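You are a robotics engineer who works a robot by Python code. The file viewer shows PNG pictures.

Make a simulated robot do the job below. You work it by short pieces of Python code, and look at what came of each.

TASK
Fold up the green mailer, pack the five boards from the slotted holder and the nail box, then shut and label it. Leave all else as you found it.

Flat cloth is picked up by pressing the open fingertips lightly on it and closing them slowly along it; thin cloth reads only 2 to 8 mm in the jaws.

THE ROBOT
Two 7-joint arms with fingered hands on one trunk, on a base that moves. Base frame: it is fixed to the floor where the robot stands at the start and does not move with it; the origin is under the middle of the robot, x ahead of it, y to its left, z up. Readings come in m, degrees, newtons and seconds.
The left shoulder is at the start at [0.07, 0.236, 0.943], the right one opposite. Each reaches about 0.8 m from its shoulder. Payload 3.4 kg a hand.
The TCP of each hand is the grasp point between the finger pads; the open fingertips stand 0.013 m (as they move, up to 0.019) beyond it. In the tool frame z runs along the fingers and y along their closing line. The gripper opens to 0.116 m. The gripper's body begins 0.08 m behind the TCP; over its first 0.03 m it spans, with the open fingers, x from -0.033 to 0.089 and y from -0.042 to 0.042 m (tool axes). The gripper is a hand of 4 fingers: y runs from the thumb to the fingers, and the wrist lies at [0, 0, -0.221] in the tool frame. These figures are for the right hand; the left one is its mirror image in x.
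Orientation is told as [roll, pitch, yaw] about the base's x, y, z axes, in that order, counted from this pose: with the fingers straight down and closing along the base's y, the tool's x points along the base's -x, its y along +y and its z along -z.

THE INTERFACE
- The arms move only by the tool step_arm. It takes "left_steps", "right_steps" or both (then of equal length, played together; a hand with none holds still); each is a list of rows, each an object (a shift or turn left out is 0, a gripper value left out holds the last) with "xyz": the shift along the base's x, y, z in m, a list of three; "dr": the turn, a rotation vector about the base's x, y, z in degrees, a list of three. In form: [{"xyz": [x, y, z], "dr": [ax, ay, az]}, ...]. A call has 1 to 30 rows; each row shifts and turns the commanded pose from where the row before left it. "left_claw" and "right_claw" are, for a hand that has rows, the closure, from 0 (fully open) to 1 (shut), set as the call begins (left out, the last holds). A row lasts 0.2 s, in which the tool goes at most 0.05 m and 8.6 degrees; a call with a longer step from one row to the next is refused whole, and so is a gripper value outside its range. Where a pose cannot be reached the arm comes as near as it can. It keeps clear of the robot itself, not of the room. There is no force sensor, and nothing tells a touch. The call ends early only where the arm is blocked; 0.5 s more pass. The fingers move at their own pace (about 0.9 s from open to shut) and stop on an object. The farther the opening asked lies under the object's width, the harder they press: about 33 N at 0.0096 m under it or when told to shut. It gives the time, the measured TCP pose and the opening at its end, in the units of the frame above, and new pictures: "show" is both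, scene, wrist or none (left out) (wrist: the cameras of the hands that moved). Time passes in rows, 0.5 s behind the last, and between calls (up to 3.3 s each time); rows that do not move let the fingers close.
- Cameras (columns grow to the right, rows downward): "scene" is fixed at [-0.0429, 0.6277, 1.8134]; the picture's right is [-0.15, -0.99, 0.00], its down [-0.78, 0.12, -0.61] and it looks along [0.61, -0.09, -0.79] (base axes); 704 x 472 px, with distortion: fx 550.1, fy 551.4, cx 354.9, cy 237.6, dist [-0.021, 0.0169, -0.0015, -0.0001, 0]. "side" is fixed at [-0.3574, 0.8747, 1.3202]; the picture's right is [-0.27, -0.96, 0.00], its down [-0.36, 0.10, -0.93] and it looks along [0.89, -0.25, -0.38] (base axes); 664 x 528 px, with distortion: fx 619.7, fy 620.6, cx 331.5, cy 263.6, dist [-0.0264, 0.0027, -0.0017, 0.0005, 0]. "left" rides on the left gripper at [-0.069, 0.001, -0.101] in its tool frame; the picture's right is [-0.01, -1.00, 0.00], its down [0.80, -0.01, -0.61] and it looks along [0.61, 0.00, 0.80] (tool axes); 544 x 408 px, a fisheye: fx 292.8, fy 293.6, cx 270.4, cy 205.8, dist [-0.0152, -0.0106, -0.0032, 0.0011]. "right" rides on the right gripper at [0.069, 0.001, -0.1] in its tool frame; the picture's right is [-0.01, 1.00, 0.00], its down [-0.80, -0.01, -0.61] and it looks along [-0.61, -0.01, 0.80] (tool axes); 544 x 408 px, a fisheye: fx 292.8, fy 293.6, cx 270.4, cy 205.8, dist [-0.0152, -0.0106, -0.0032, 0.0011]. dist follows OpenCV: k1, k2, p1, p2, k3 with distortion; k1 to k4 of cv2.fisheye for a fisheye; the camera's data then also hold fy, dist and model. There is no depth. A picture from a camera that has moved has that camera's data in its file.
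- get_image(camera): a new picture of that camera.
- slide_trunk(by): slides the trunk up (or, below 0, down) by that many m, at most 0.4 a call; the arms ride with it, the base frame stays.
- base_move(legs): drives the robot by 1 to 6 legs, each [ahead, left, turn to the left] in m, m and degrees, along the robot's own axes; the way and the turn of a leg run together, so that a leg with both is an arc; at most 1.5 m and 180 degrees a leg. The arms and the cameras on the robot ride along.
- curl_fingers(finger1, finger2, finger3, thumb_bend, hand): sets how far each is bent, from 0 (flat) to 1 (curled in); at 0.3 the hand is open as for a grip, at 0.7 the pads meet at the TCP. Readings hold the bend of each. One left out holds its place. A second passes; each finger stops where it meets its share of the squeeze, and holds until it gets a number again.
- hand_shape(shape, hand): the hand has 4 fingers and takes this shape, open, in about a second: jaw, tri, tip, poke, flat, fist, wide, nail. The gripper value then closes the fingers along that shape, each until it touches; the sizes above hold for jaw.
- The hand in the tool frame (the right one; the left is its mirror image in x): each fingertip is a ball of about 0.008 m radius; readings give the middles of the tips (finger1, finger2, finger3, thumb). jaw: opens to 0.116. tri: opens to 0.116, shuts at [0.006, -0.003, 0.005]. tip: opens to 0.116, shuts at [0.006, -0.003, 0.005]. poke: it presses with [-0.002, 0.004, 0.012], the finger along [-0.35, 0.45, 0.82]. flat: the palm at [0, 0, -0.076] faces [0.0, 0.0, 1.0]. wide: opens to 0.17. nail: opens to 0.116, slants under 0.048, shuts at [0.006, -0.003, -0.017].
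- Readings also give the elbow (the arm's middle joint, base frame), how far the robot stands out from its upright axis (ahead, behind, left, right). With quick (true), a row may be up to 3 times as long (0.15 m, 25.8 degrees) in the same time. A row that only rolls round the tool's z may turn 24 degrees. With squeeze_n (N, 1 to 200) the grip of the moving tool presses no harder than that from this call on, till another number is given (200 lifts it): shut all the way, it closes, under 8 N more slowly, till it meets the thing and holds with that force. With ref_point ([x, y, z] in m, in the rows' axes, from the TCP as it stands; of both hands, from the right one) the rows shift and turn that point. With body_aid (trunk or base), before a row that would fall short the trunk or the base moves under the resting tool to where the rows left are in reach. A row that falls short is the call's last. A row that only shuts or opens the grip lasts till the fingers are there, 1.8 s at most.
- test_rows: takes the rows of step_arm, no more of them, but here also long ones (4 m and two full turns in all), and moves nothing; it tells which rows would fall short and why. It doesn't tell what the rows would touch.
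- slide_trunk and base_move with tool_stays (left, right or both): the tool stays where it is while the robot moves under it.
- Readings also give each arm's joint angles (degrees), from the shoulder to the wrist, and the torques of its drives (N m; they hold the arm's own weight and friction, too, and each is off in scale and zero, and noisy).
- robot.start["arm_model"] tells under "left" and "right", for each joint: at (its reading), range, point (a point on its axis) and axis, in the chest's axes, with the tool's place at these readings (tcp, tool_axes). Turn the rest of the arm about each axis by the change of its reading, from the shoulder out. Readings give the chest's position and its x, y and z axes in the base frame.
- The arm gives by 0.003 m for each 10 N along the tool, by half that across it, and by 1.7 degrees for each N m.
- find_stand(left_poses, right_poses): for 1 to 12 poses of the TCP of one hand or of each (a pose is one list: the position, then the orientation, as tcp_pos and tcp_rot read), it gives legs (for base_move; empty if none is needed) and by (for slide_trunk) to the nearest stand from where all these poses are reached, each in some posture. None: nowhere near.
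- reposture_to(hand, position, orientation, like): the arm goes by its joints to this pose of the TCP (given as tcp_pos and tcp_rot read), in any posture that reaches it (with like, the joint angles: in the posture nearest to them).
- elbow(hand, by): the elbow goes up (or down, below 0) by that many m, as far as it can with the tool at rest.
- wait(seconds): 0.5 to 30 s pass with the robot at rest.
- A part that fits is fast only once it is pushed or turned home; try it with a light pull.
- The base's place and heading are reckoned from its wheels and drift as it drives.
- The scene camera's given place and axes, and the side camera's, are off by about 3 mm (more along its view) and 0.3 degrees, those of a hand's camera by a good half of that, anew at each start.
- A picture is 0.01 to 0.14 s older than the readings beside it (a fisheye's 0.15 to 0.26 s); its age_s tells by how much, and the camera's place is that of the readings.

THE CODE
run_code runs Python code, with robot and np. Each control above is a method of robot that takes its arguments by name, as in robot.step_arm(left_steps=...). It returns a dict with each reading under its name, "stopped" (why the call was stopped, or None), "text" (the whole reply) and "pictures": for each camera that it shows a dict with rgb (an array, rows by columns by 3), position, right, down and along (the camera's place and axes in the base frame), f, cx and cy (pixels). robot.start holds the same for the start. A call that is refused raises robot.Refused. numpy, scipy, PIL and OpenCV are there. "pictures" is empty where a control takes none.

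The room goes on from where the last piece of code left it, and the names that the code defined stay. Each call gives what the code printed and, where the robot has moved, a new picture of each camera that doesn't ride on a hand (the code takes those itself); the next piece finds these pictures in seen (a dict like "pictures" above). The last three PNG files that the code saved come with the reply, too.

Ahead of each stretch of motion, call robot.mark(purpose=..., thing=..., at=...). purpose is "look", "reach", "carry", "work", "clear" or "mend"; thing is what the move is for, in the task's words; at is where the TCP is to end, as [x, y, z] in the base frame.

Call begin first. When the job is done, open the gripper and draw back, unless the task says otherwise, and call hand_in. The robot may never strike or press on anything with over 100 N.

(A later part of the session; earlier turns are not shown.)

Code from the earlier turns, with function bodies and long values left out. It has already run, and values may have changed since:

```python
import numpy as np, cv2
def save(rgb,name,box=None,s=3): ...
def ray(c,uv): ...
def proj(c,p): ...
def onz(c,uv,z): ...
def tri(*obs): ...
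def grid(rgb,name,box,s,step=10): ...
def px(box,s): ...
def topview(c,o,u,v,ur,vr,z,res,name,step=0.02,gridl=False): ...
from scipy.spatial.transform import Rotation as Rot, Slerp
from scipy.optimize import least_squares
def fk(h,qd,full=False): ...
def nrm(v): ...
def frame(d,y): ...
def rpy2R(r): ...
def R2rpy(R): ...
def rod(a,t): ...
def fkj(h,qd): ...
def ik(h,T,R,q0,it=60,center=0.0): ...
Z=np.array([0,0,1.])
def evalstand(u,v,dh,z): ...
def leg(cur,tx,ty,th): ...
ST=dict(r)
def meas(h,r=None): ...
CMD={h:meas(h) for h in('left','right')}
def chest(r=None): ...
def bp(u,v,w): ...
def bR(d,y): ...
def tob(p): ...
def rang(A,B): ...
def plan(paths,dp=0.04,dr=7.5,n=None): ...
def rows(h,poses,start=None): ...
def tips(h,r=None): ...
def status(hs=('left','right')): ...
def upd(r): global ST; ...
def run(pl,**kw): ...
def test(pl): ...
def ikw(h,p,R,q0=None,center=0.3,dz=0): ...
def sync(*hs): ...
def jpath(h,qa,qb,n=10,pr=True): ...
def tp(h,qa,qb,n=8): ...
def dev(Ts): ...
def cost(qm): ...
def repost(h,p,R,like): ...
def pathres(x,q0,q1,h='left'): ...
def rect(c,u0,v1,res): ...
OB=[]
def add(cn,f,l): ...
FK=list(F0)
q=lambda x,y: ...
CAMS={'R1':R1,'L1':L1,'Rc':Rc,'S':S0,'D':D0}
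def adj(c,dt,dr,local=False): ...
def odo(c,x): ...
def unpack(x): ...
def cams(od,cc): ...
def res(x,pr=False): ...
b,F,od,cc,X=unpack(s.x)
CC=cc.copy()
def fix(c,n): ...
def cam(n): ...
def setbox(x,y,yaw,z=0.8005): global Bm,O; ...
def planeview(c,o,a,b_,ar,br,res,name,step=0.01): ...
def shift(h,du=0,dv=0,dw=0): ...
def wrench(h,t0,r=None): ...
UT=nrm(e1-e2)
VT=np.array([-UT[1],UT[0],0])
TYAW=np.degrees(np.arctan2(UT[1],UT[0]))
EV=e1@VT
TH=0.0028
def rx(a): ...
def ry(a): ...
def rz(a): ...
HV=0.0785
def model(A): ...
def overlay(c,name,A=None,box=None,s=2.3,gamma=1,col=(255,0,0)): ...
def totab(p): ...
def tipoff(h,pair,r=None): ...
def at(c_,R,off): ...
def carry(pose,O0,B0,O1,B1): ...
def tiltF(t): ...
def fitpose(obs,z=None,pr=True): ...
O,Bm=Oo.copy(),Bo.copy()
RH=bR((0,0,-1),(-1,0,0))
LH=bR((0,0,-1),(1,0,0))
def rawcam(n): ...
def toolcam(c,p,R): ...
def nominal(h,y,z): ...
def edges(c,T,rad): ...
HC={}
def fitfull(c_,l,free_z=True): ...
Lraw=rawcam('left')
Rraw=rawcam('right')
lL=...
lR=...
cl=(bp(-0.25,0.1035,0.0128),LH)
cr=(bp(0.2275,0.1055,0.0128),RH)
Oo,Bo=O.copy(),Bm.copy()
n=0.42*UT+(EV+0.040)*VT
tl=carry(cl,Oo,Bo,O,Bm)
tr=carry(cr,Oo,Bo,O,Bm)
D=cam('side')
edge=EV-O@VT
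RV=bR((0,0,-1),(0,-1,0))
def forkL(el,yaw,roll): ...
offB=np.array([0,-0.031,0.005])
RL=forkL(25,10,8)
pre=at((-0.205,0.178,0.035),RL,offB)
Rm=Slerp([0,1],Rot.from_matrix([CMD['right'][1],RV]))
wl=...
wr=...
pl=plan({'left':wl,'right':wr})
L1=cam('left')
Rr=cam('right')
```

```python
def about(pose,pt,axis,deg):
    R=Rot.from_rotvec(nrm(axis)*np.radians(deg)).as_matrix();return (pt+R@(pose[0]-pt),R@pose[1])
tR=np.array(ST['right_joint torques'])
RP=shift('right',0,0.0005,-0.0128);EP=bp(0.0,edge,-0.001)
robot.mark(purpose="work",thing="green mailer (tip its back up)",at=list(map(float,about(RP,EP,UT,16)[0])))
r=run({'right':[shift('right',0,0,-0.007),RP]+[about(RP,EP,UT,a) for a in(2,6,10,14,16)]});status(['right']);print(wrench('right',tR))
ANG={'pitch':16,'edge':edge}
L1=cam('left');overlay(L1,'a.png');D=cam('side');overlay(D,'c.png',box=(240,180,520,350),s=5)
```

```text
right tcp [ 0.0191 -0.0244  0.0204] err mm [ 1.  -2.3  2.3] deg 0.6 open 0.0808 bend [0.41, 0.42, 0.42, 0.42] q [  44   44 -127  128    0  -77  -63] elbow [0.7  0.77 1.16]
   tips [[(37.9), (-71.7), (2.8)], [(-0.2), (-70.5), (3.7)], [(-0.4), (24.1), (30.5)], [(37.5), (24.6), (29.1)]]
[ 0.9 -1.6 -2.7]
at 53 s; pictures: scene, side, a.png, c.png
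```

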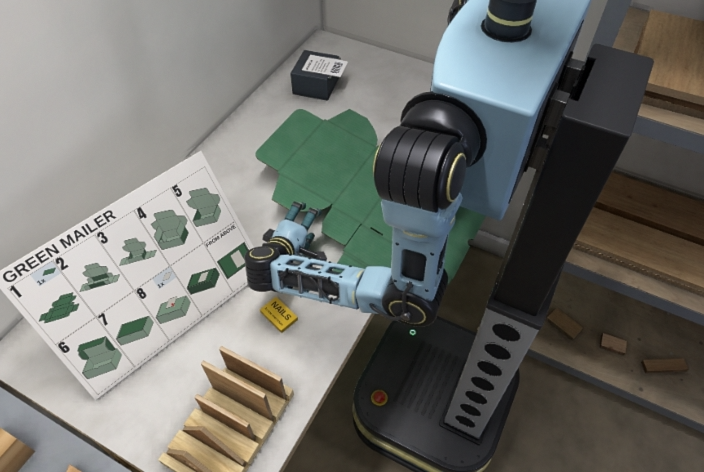

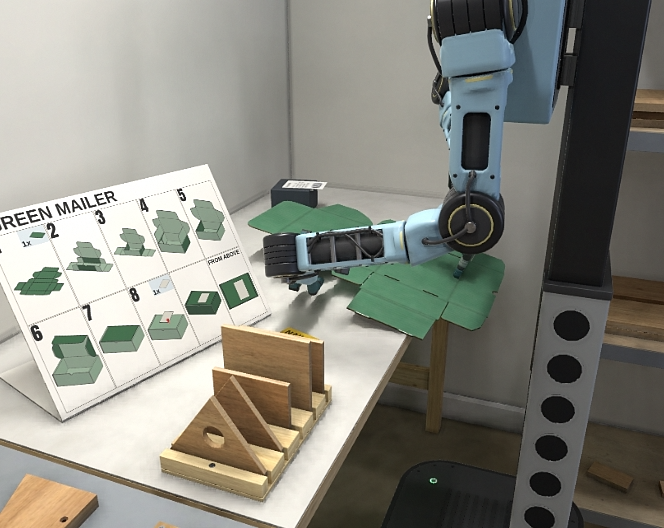

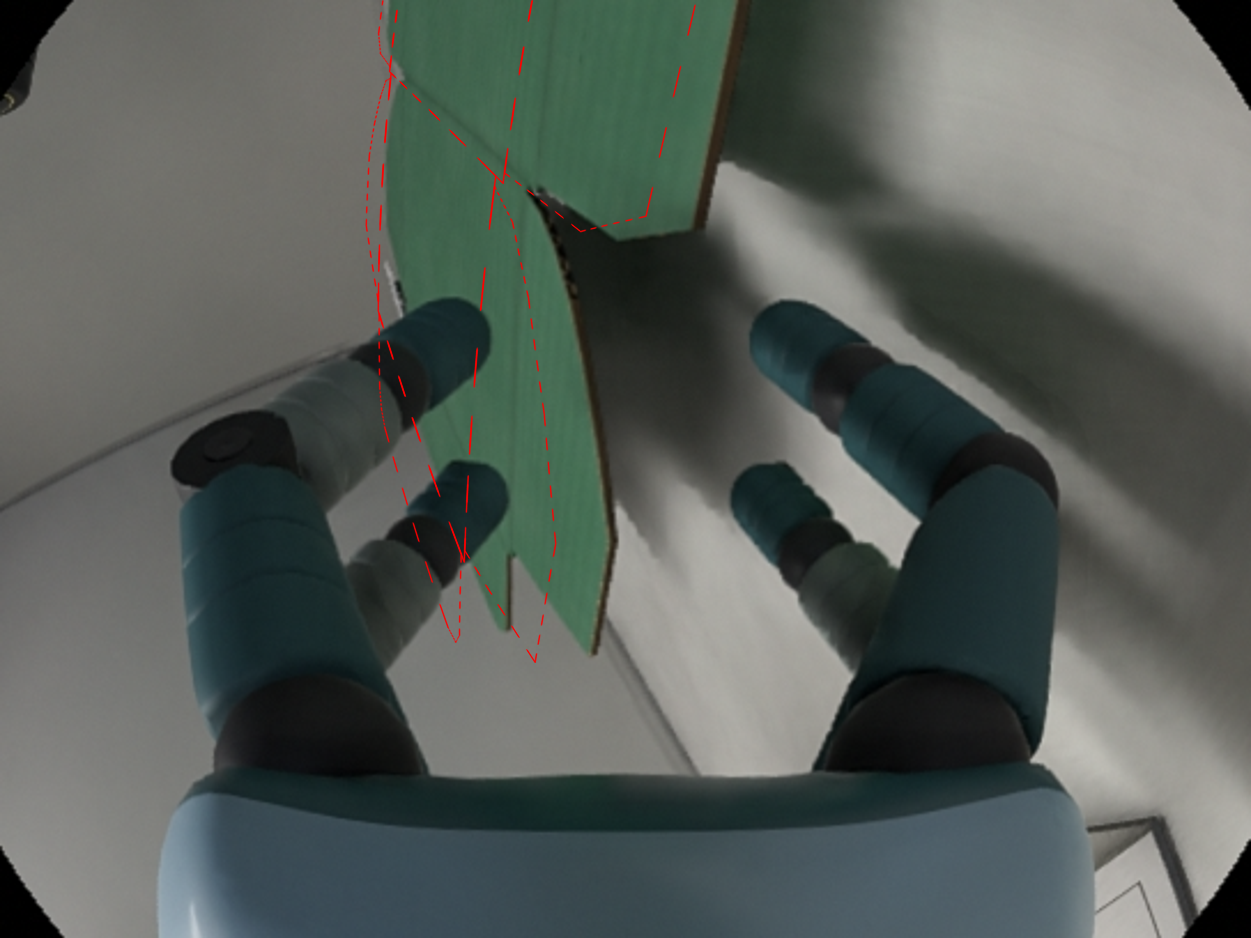

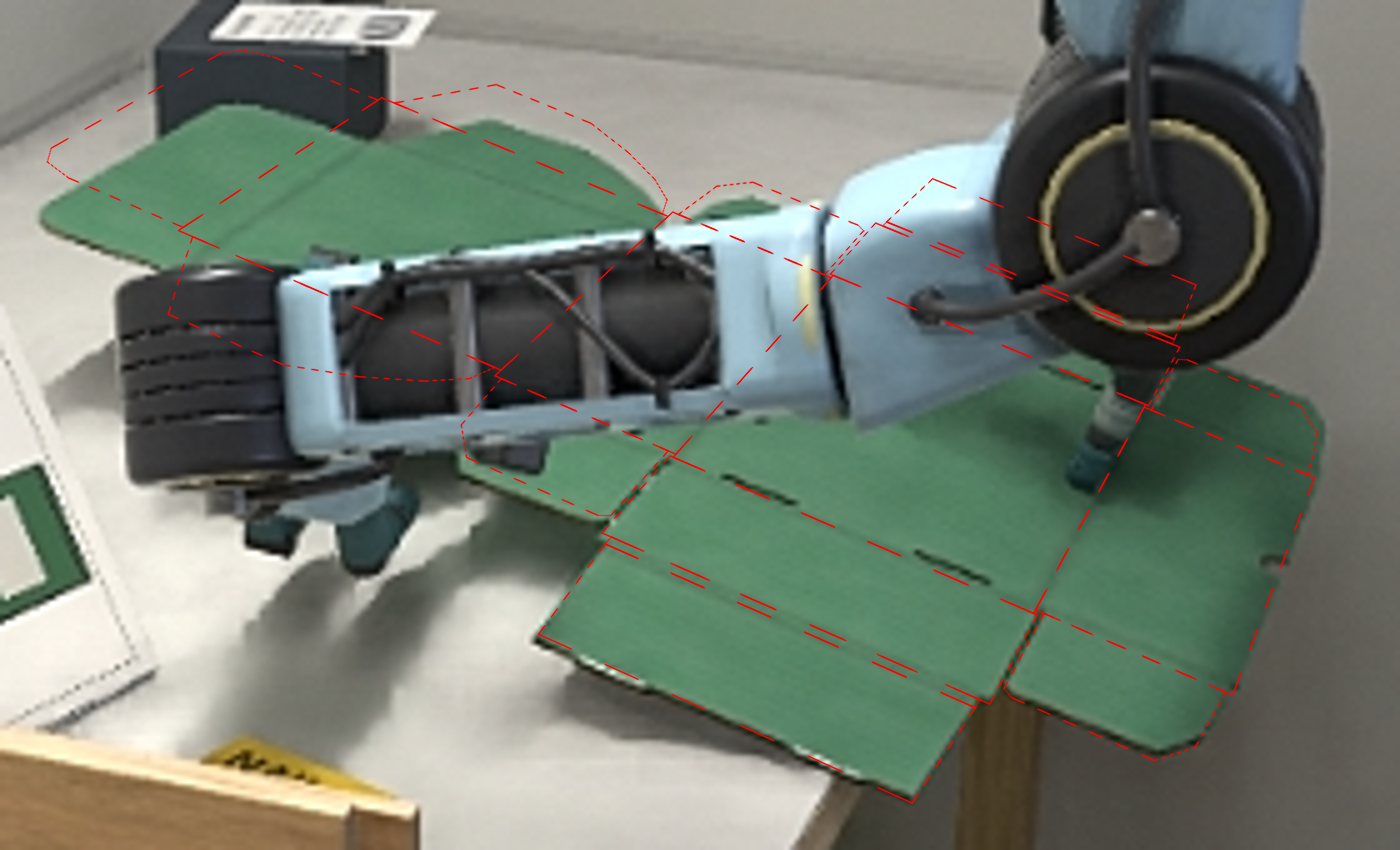

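```python
def finger(y,z):
    b=np.array([0.027,-0.077]);t=np.array([y,z]);d=np.linalg.norm(t-b);l1,l2=0.045,0.047;d=min(d,l1+l2-1e-4)
    a=(l1*l1-l2*l2+d*d)/(2*d);hh=np.sqrt(max(l1*l1-a*a,0));e=(t-b)/np.linalg.norm(t-b);k=b+a*e+hh*np.array([e[1],-e[0]]);return b,k,t
def handpts(h,yA,yB=None,zA=0.005,zB=0.005):
    yB=yA if yB is None else yB;s=1 if h=='right' else -1;o=[]
    for nm,x,sy,y,z in(('f1',s*.019,1,yA,zA),('f2',-s*.019,1,yA,zA),('f3',-s*.019,-1,yB,zB),('th',s*.019,-1,yB,zB)):
        b,k,t=finger(y,z)
        o.append((nm+'tip',(x,sy*t[0],t[1]),.008))
        for f in(.25,.5,.75,1):p=t+(k-t)*f;o.append((nm+'dist',(x,sy*p[0],p[1]),.0085+.0025*f))
        for f in(.25,.5,.75,1):p=k+(b-k)*f;o.append((nm+'prox',(x,sy*p[0],p[1]),.0105))
    for x in(-.025,0,.025):
        for y in(-.034,-.012,.012,.034):
            for z in(-.084,-.10):o.append(('body',(x,y,z),.008))
    for z in(-.12,-.14,-.16,-.18):o.append(('neck',(0,0,z),.034))
    o+=[('wrist',(0,0,-.221),.055),('cam',(s*.072,0,-.103),.017),('cam',(s*.048,0,-.108),.008),('lbox',(-s*.044,0,-.108),.012)]
    return [a[0] for a in o],np.array([a[1] for a in o]),np.array([a[2] for a in o])
def polydist(Pq,poly):
    n=nrm(np.cross(poly[1]-poly[0],poly[2]-poly[1]));d=(Pq-poly[0])@n;Q=Pq-d[:,None]*n;ins=np.ones(len(Pq),bool);best=np.full(len(Pq),9.)
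    for a,b in zip(poly,np.roll(poly,-1,0)):
        ins&=np.cross(b-a,Q-a)@n>=0;s=np.clip((Pq-a)@(b-a)/((b-a)@(b-a)),0,1);best=np.minimum(best,np.linalg.norm(Pq-a-s[:,None]*(b-a),axis=1))
    return np.where(ins,abs(d),best)
def clear(hp,pose,A,lim=0.006):
    nm,Pq,rad=hp;Pq=(Pq@pose[1].T+pose[0]-O)@Bm;out=[]
    for k,poly in model(A).items():
        if k[0]=='T':continue
        d=polydist(Pq,poly)-rad-TH/2;i=d.argmin()
        if d[i]<lim:out.append('%s/%s %.0f'%(k,nm[i],d[i]*1000))
    d=np.where((Pq@Bm.T+O)@VT>EV-rad,Pq[:,2]-rad+0.001,9);i=d.argmin()
    if d[i]<lim:out.append('table/%s %.0f'%(nm[i],d[i]*1000))
    return ', '.join(out)
offT=np.array([-0.019,-0.031,0.005])
def backpose(g,th,t=0.097,u=-0.114,off=0.0095,el=17,yaw=5,roll=None):
    H=np.array([0,edge,0])+rx(g)@np.array([0,HV-edge,TH/2]);c_=H+rx(th)@np.array([u,t,-off])
    if roll is None: roll=np.interp(th,[12,30,60,90,120],[10,20,38,58,85])
    return at(c_,forkL(el,yaw,roll),offT)
hpL=handpts('left',0.031)
for g,th in((16,12.5),(8,22),(0,32),(0,45),(0,60),(0,75),(0,90),(0,105),(0,118)):
    p=backpose(g,th);print(g,th,tob(p[0]).round(3),clear(hpL,p,{'pitch':g,'edge':edge,'B':th-g}),ikw('left',*p,center=0)[0].round(0))
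hpR=handpts('right',0.049)
for th in(100,110,120):print(th,clear(hpR,RP,{'B':th}))
```

```text
16 12.5 [-0.11   0.184  0.08 ] lid/thtip 1, dL/f3prox -7 [  -4.   -8.    0.   79.   67.  -81. -113.]
8 22 [-0.109  0.181  0.08 ] lid/thtip 1, dL/f3prox -8 [  -5.   -7.   -0.   80.   67.  -81. -118.]
0 32 [-0.109  0.173  0.08 ] lid/thtip 1, dL/f3prox -6 [  -6.   -7.   -1.   81.   68.  -80. -124.]
0 45 [-0.108  0.156  0.099] lid/thtip 1, dL/f3prox -8 [ -11.   -6.   -2.   90.   68.  -81. -128.]
0 60 [-0.108  0.132  0.117] lid/thtip 1, dL/f3prox -6 [ -17.   -5.   -4.   98.   68.  -81. -134.]
0 75 [-0.108  0.103  0.127] lid/thtip 1, dL/body -4 [ -23.   -4.   -5.  105.   68.  -80. -143.]
0 90 [-0.108  0.072  0.131] lid/thtip 1, dL/body 0 [ -30.   -3.   -6.  110.   69.  -79. -154.]
0 105 [-0.109  0.04   0.126] lid/thtip 1, dL/body -8 [ -36.   -1.   -7.  113.   70.  -77. -171.]
0 118 [-0.11   0.013  0.115] lid/thtip 1, dL/body -4 [ -32.   26.  -26.  113.   89.  -50. -172.]
100 base/f1tip -4, F/f1tip 4, lid/wrist -1, tuck/wrist -2, table/f3tip 0
110 base/f1tip -4, F/f1tip 4, lid/wrist -39, tuck/wrist -45, table/f3tip 0
120 base/f1tip -4, F/f1tip 4, B/f3dist -3, lid/neck -33, tuck/wrist -24, table/f3tip 0
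at 53 s; pictures: none, as the robot has not moved
```

```python
def backpose(g,th,t=0.095,u=-0.113,off=0.0095,el=13,yaw=5,roll=None):
    H=np.array([0,edge,0])+rx(g)@np.array([0,HV-edge,TH/2]);c_=H+rx(th)@np.array([u,t,-off])
    if roll is None: roll=np.interp(th,[12,30,60,90,120],[10,20,36,54,78])
    return at(c_,forkL(el,yaw,roll),offT)
w=[backpose(16,12,u=-0.165,off=0.016,el=18),backpose(16,12,off=0.015)]
for p in w:print(clear(hpL,p,{'pitch':16,'edge':edge,'B':-3.5}))
robot.mark(purpose="reach",thing="green mailer back wall",at=list(map(float,w[-1][0])))
r=run(plan({'left':w},dp=0.025))
sched=[(14,15),(11,19),(7,24),(3,30),(0,37),(-2,45),(-2.5,54),(-2.5,63),(-2.5,72),(-2.5,81),(-2.5,90)]
pl={'left':[backpose(max(g,0),th) for g,th in sched],'right':[about((RP[0]-0.0005*Z,RP[1]),EP,UT,g) for g,th in sched]}
robot.mark(purpose="work",thing="green mailer back wall",at=list(map(float,pl['left'][-1][0])))
r=run(pl);status();print(wrench('right',tR))
ANG={'B':90}
L1=cam('left');overlay(L1,'a.png');D=cam('side');overlay(D,'c.png',box=(260,100,540,350),s=4.5);Rr=cam('right');overlay(Rr,'b.png')
```

```text
dL/f3prox 0
left tcp [-0.1103  0.0738  0.13  ] err mm [-1.1 -0.6 -0.3] deg 0.4 open 0.0471 bend [0.54, 0.54, 0.54, 0.54] q [ -29   -4   -4  107   73  -80 -154] elbow [0.08 0.52 1.07]
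   tips [[(-102.3), (37.8), (131.2)], [(-96.7), (61.2), (161.6)], [(-109.8), (110.1), (127.0)], [(-114.2), (88.4), (96.1)]]
right tcp [ 0.0191 -0.0206  0.0159] err mm [ 1.2 -3.6  5.2] deg 1.2 open 0.0824 bend [0.42, 0.42, 0.42, 0.41] q [  52   45 -122  125   30  -67  -77] elbow [0.7  0.79 1.18]
   tips [[(37.9), (-70.9), (11.7)], [(-0.4), (-69.5), (13.1)], [(0.5), (29.1), (9.1)], [(38.5), (28.6), (9.4)]]
[ -2.2   0.2 -15. ]
at 58 s; pictures: scene, side, a.png, c.png, b.png
```

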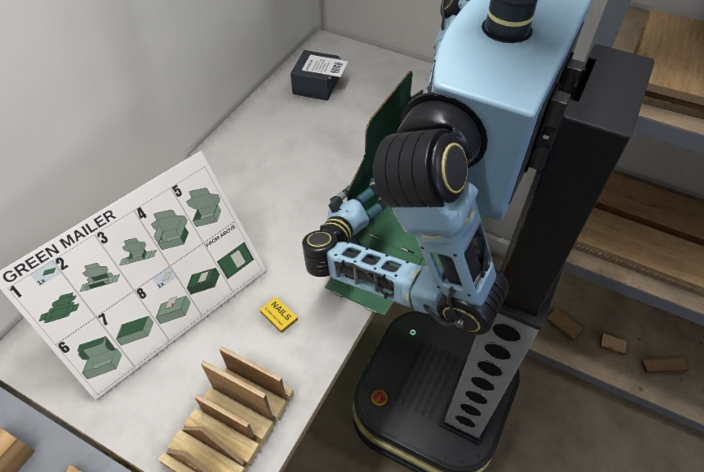

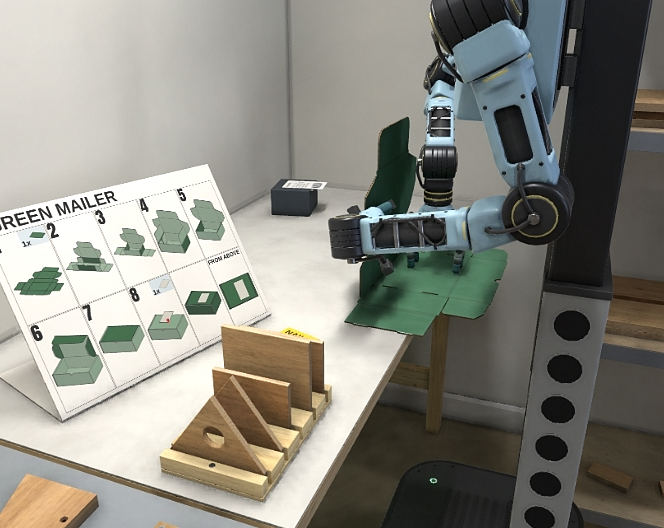

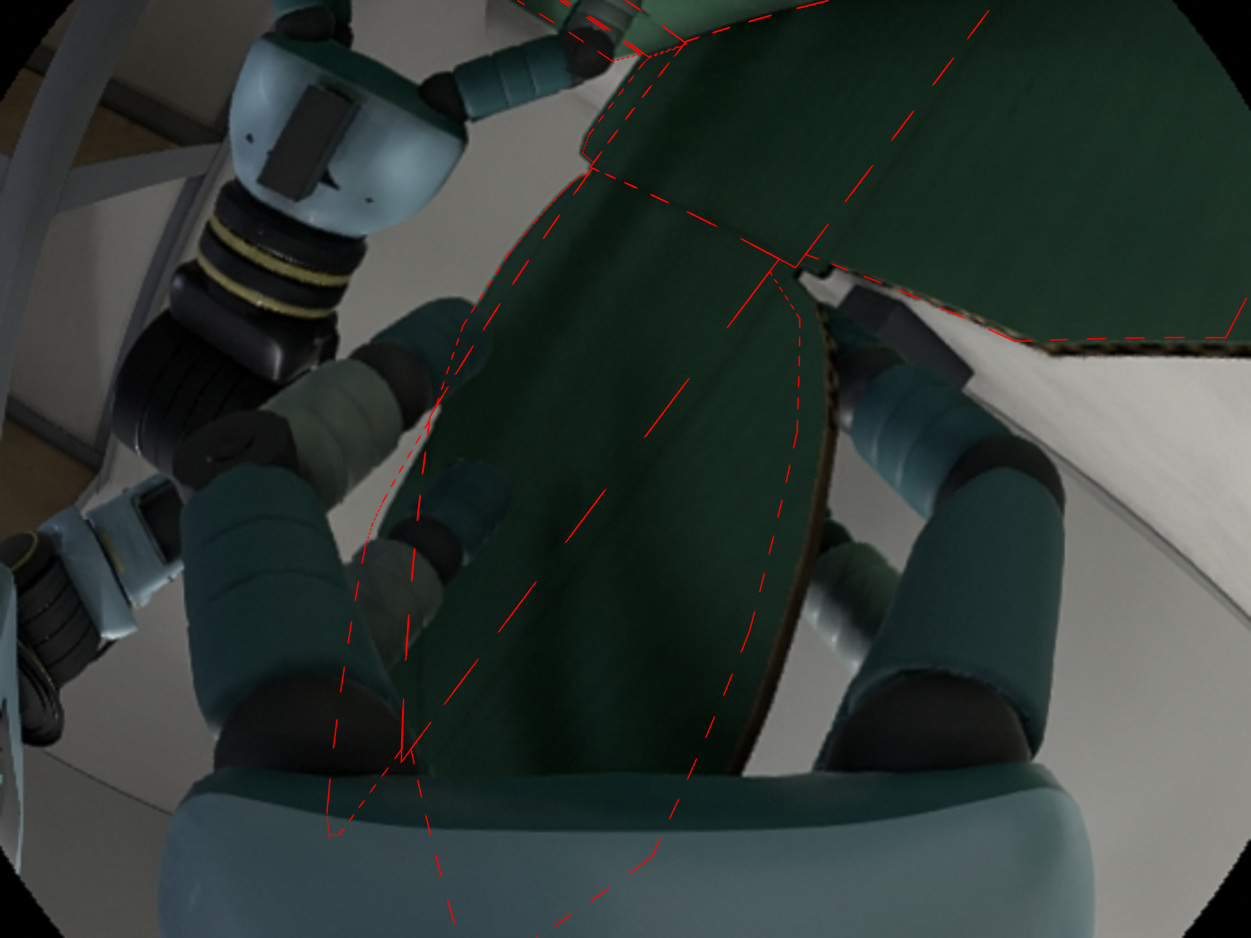

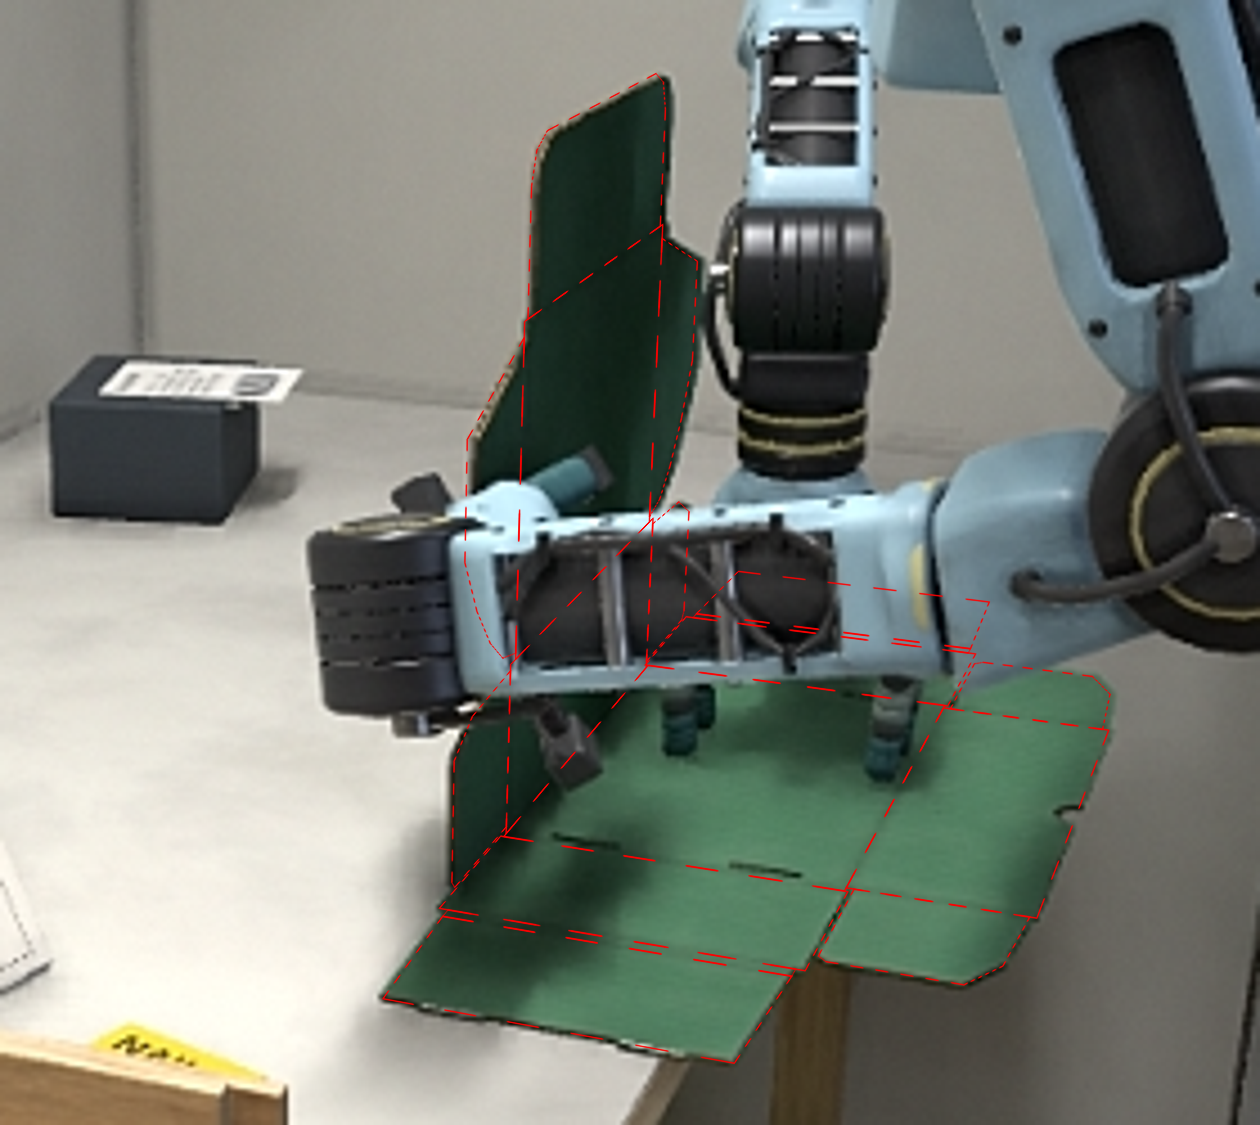

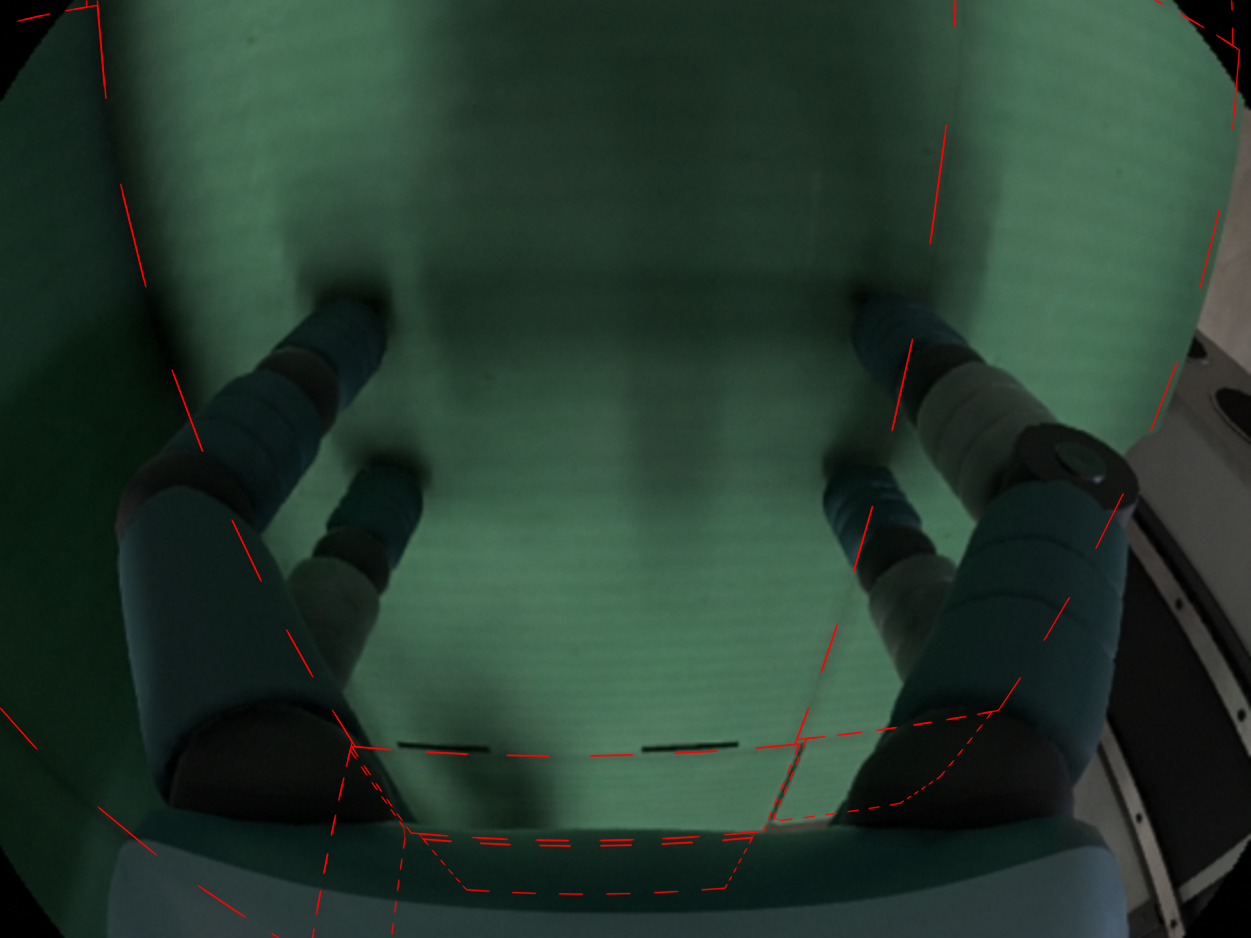

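```python
pl={'left':[backpose(0,th) for th in(96,101,104)]}
robot.mark(purpose="work",thing="green mailer back wall",at=list(map(float,pl['left'][-1][0])))
r=run(pl);status(['left'])
D=cam('side');overlay(D,'a.png',{'B':104},box=(260,100,540,350),s=4)
r=run({'left':[CMD['left']]},left_claw=0.05);status(['left'])
D=cam('side');overlay(D,'c.png',{'B':90},box=(260,100,540,350),s=4);L1=cam('left');overlay(L1,'b.png',{'B':90},gamma=0.7)
```

```text
left tcp [-0.1108  0.0452  0.1283] err mm [-1.4  0.4  1.8] deg 0.6 open 0.0479 bend [0.54, 0.54, 0.54, 0.53] q [ -34   -3   -5  110   73  -79 -168] elbow [0.07 0.5  1.08]
   tips [[(-104.5), (9.3), (122.3)], [(-97.3), (26.1), (156.5)], [(-108.6), (81.3), (132.4)], [(-114.6), (68.3), (97.8)]]
left tcp [-0.1088  0.0451  0.128 ] err mm [0.5 0.3 1.5] deg 0.2 open 0.1103 bend [0.32, 0.32, 0.32, 0.32] q [ -34   -3   -5  110   73  -80 -168] elbow [0.07 0.5  1.08]
   tips [[(-96.4), (-19.5), (135.9)], [(-89.7), (-2.6), (169.3)], [(-112.1), (109.7), (118.7)], [(-117.6), (93.8), (84.9)]]
at 61 s; pictures: scene, side, a.png, c.png, b.png
```

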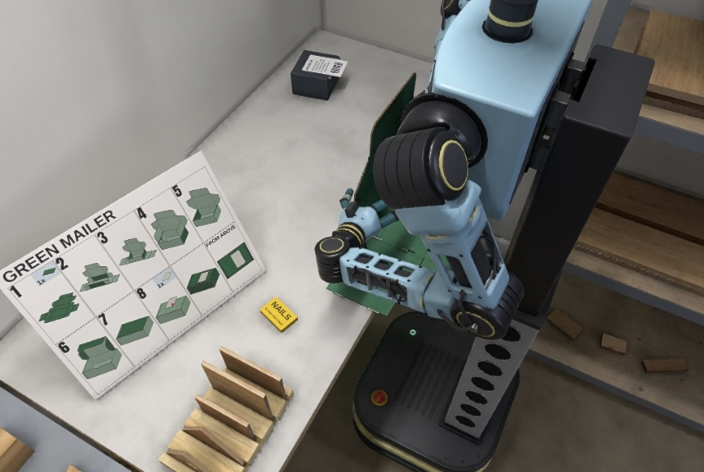

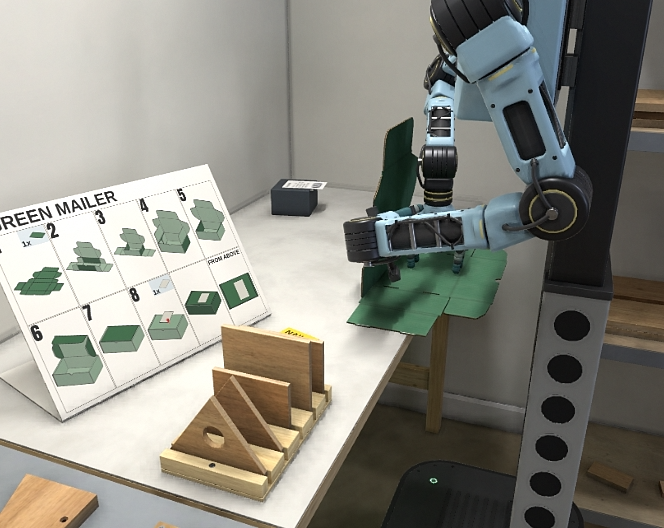

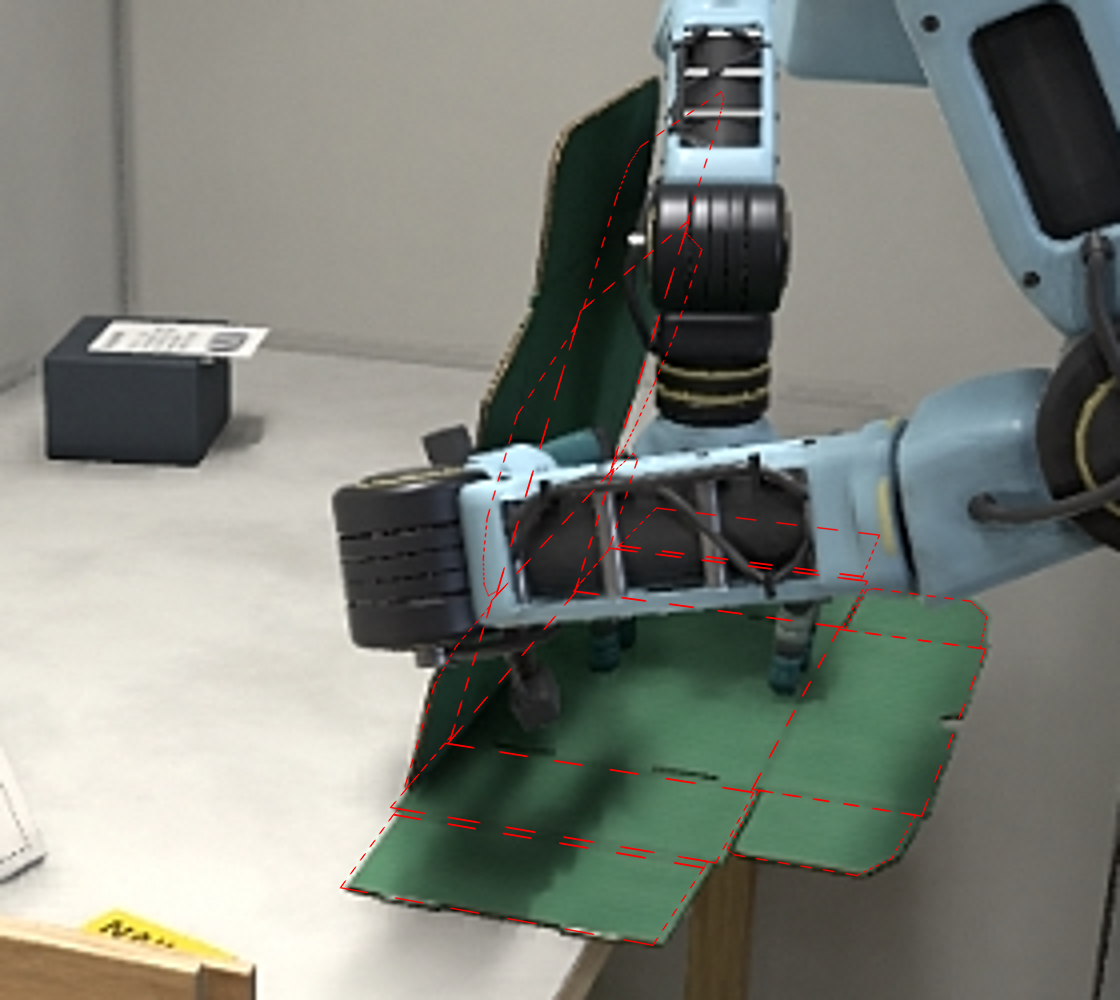

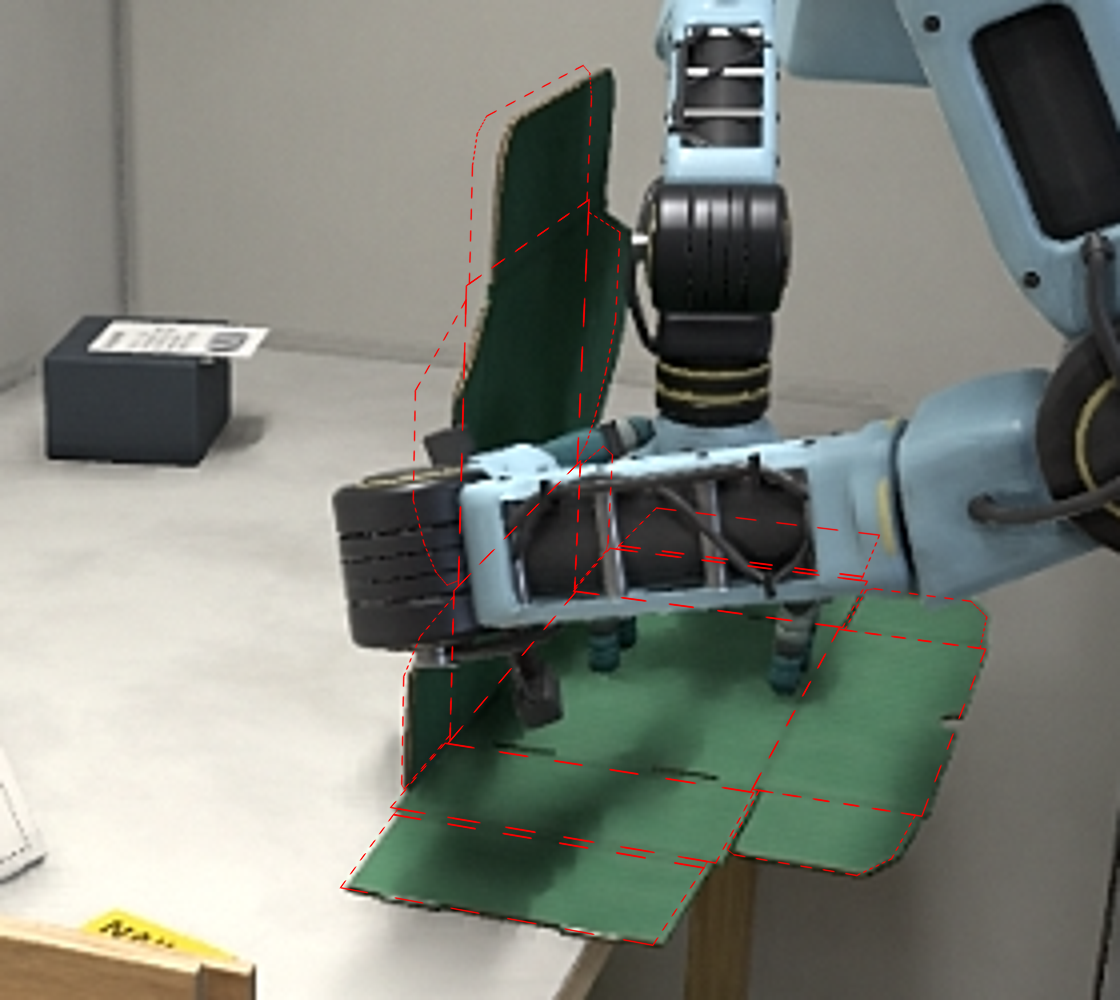

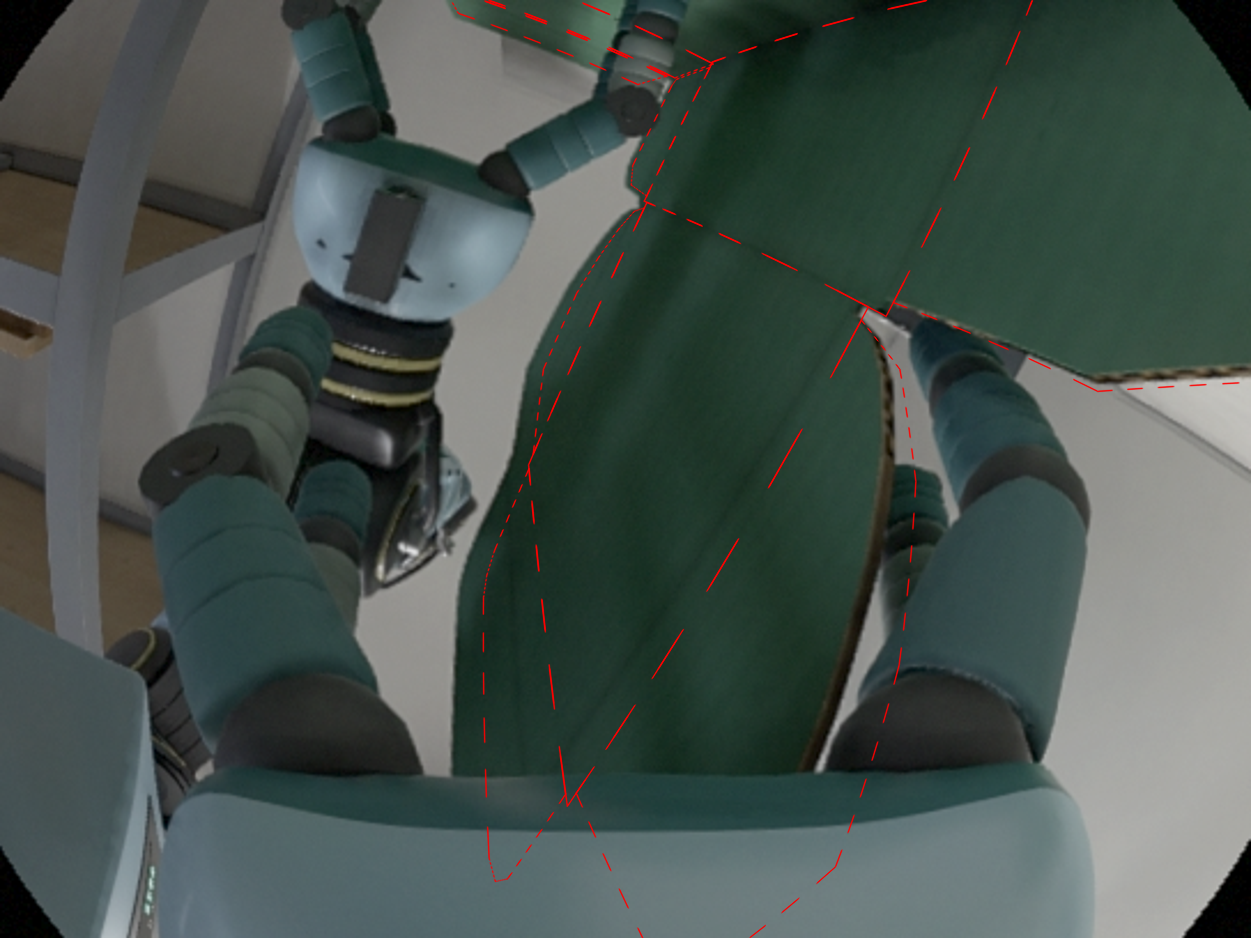

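```python
RE=forkL(28,0,0)
preE=at((-0.215,0.098,0.04),RE,np.array([-0.019,-0.012,0.005]))
w=[shift('left',-0.04,0.008,0),shift('left',-0.095,0.02,-0.005)]
w.append(((w[-1][0]+preE[0])/2+Bm@np.array([-0.015,0,0.01]),Slerp([0,1],Rot.from_matrix([CMD['left'][1],RE]))(0.6).as_matrix()));w.append(preE)
pl=plan({'left':w});test(pl)
for p in pl['left']:print(clear(handpts('left',0.063),p,{'B':90}),end=' | ')
robot.mark(purpose="reach",thing="green mailer back left ear",at=list(map(float,preE[0])))
k=3
r=run({'left':pl['left'][:k]});r=run({'left':pl['left'][k:]},left_claw=0.93);status(['left'])
D=cam('side');overlay(D,'c.png',{'B':90},box=(260,100,540,350),s=4);L1=cam('left');overlay(L1,'b.png',{'B':90},gamma=0.7)
```

```text
every row is in reach
left fingertips at the last pose, as now bent (base frame): [[0.715, 0.529, 0.907], [0.738, 0.559, 0.907], [0.692, 0.596, 0.796], [0.669, 0.566, 0.796]]
 |  |  |  |  |  |  | dL/f2tip 2 |  |  | table/thtip -2 | table/f3tip -12 | left tcp [-0.213   0.1153  0.0546] err mm [ 0.7 -1.7  1.7] deg 0.1 open 0.0063 bend [0.67, 0.67, 0.67, 0.68] q [ -15    5    3   92   67  -88 -103] elbow [0.03 0.59 1.05]
   tips [[(-202.9), (95.9), (62.2)], [(-203.0), (133.8), (63.3)], [(-213.1), (134.0), (41.9)], [(-214.4), (96.5), (41.3)]]
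at 65 s; pictures: scene, side, c.png, b.png
```

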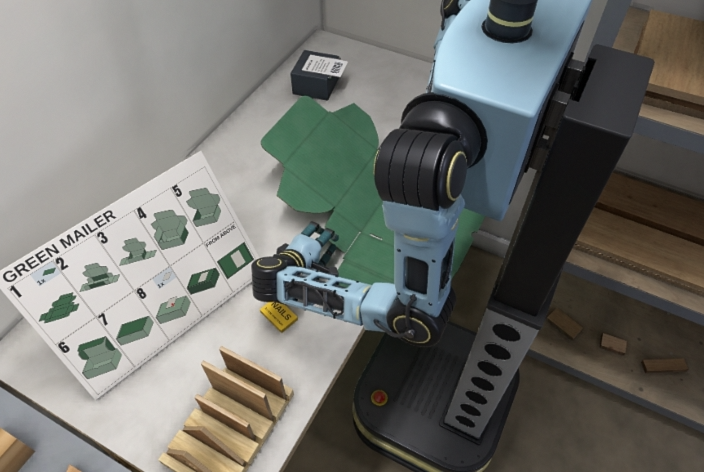

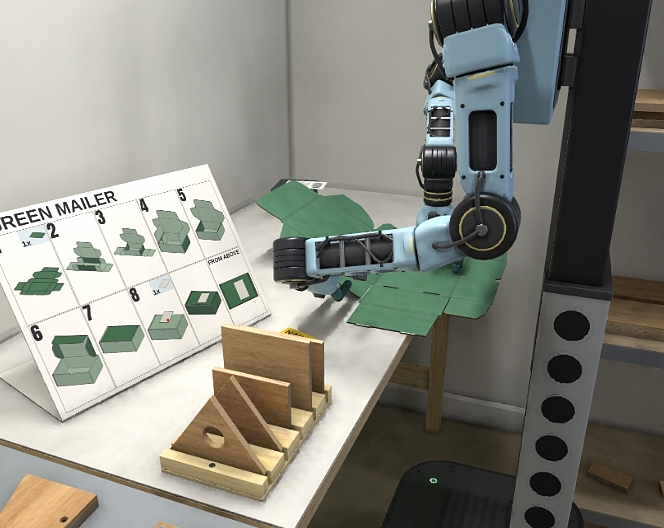

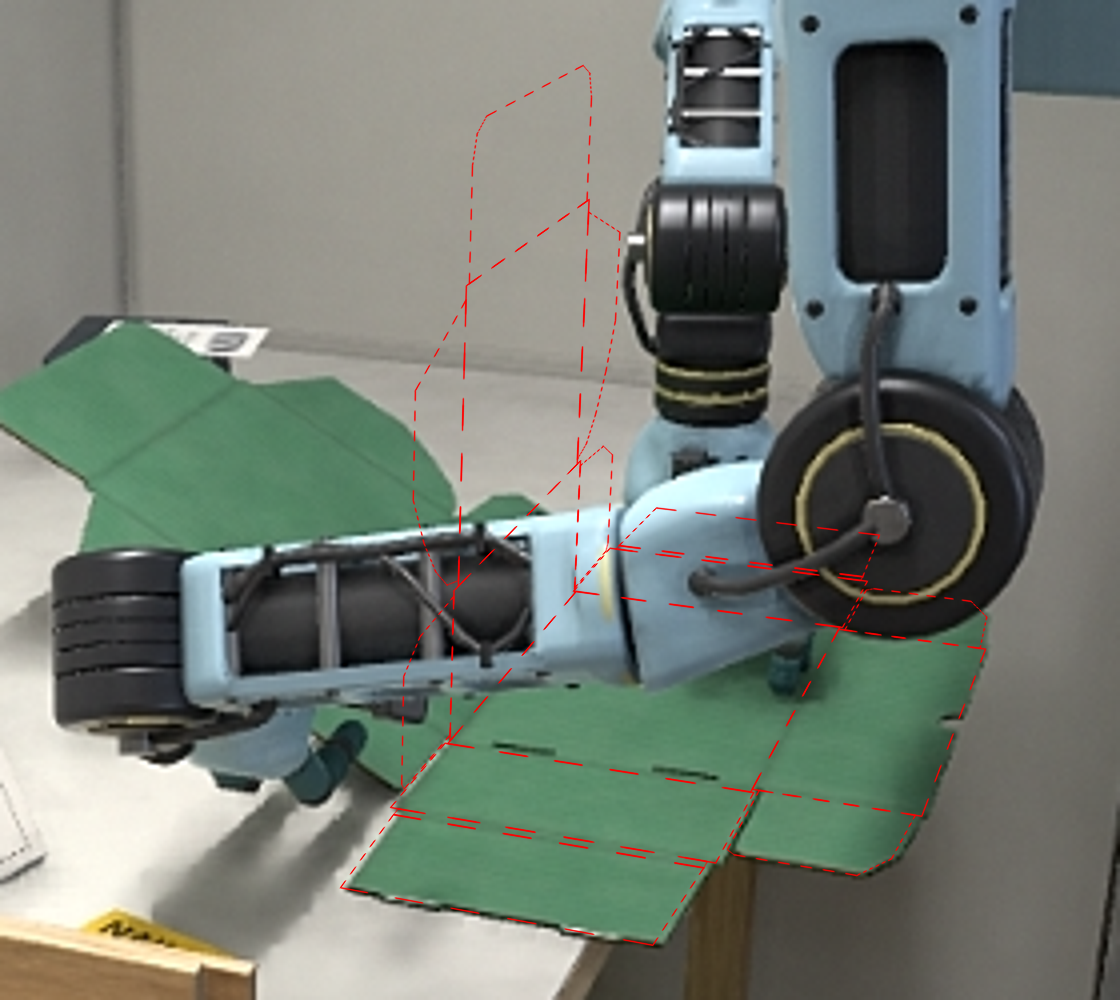

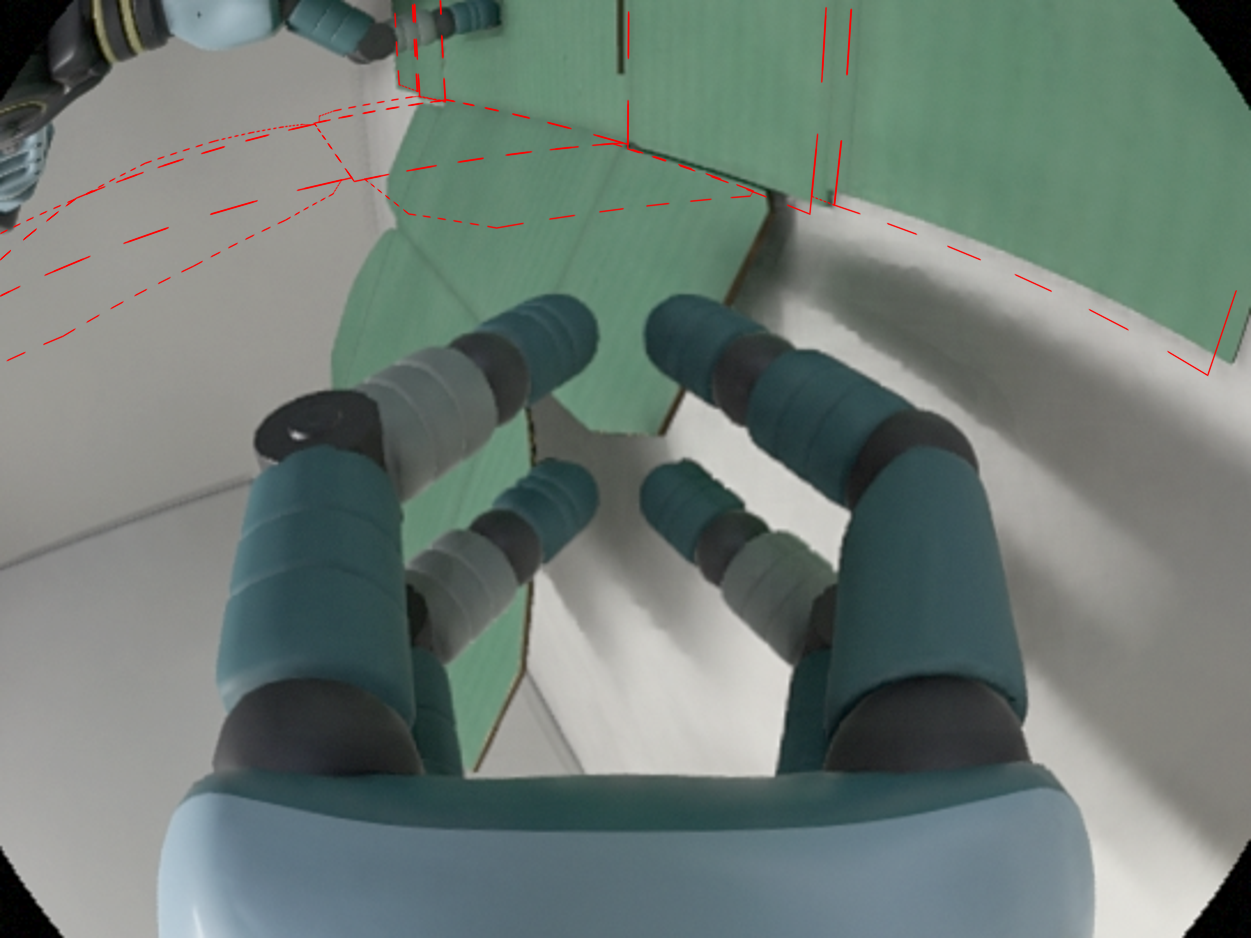

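```python
def mpt(A,panel,x,y,z=TH/2):
    T=model(A)['T'+panel];return T[0]@np.array([x,y,z])+T[1]
def fitang(obs,keys,A0=None,pose=False):
    A=dict(ANG if A0 is None else A0);yaw0=np.degrees(np.arctan2(Bm[1,0],Bm[0,0]))
    def f(x):
        B=dict(A,**dict(zip(keys,x)));o,M=(O+Bm@np.array([x[-3],x[-2],0])/1000,Bm@rz(x[-1])) if pose else (O,Bm);m=model(B)
        return np.concatenate([proj(c_,o+M@(m['T'+pn][0]@np.array([p[0],p[1],p[2] if len(p)>2 else TH/2])+m['T'+pn][1]))-np.array(uv) for c_,uv,pn,p in obs])
    s=least_squares(f,[A.get(k,0.) for k in keys]+([0,0,0] if pose else []));print(dict(zip(keys,s.x.round(1))),s.x[len(keys):].round(1),'res',f(s.x).round(1))
    return dict(A,**dict(zip(keys,map(float,s.x)))),s.x[len(keys):]
d3=px((260,100),4)
S=cam('scene');save(S['rgb'],'a.png',(230,70,430,270),6)
ANG,_=fitang([(D,d3(236,380),'lid',(.1095,.315)),(D,d3(88,487),'lid',(-.1095,.315)),(D,d3(333,378),'dR',(.182,.282)),(L1,q(665,434),'eBL',(-.191,.143)),(L1,q(590,430),'eBL',(-.168,.155)),(L1,q(527,668),'dL',(-.182,.229)),(L1,q(476,770),'dL',(-.182,.282))],['B','lid','dL','eBL'],{'B':22})
overlay(cam('side'),'c.png',box=(240,140,520,350),s=4.5)
```

```text
{'B': np.float64(29.6), 'lid': np.float64(-2.6), 'dL': np.float64(-3.3), 'eBL': np.float64(-3.4)} [] res [ 2.2  0.1 -1.  -0.6 -0.   0.3 -2.   2.3  1.9  1.5 -1.2 -2.4  0.6 -3.7]
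at 65 s; pictures: a.png, c.png
```

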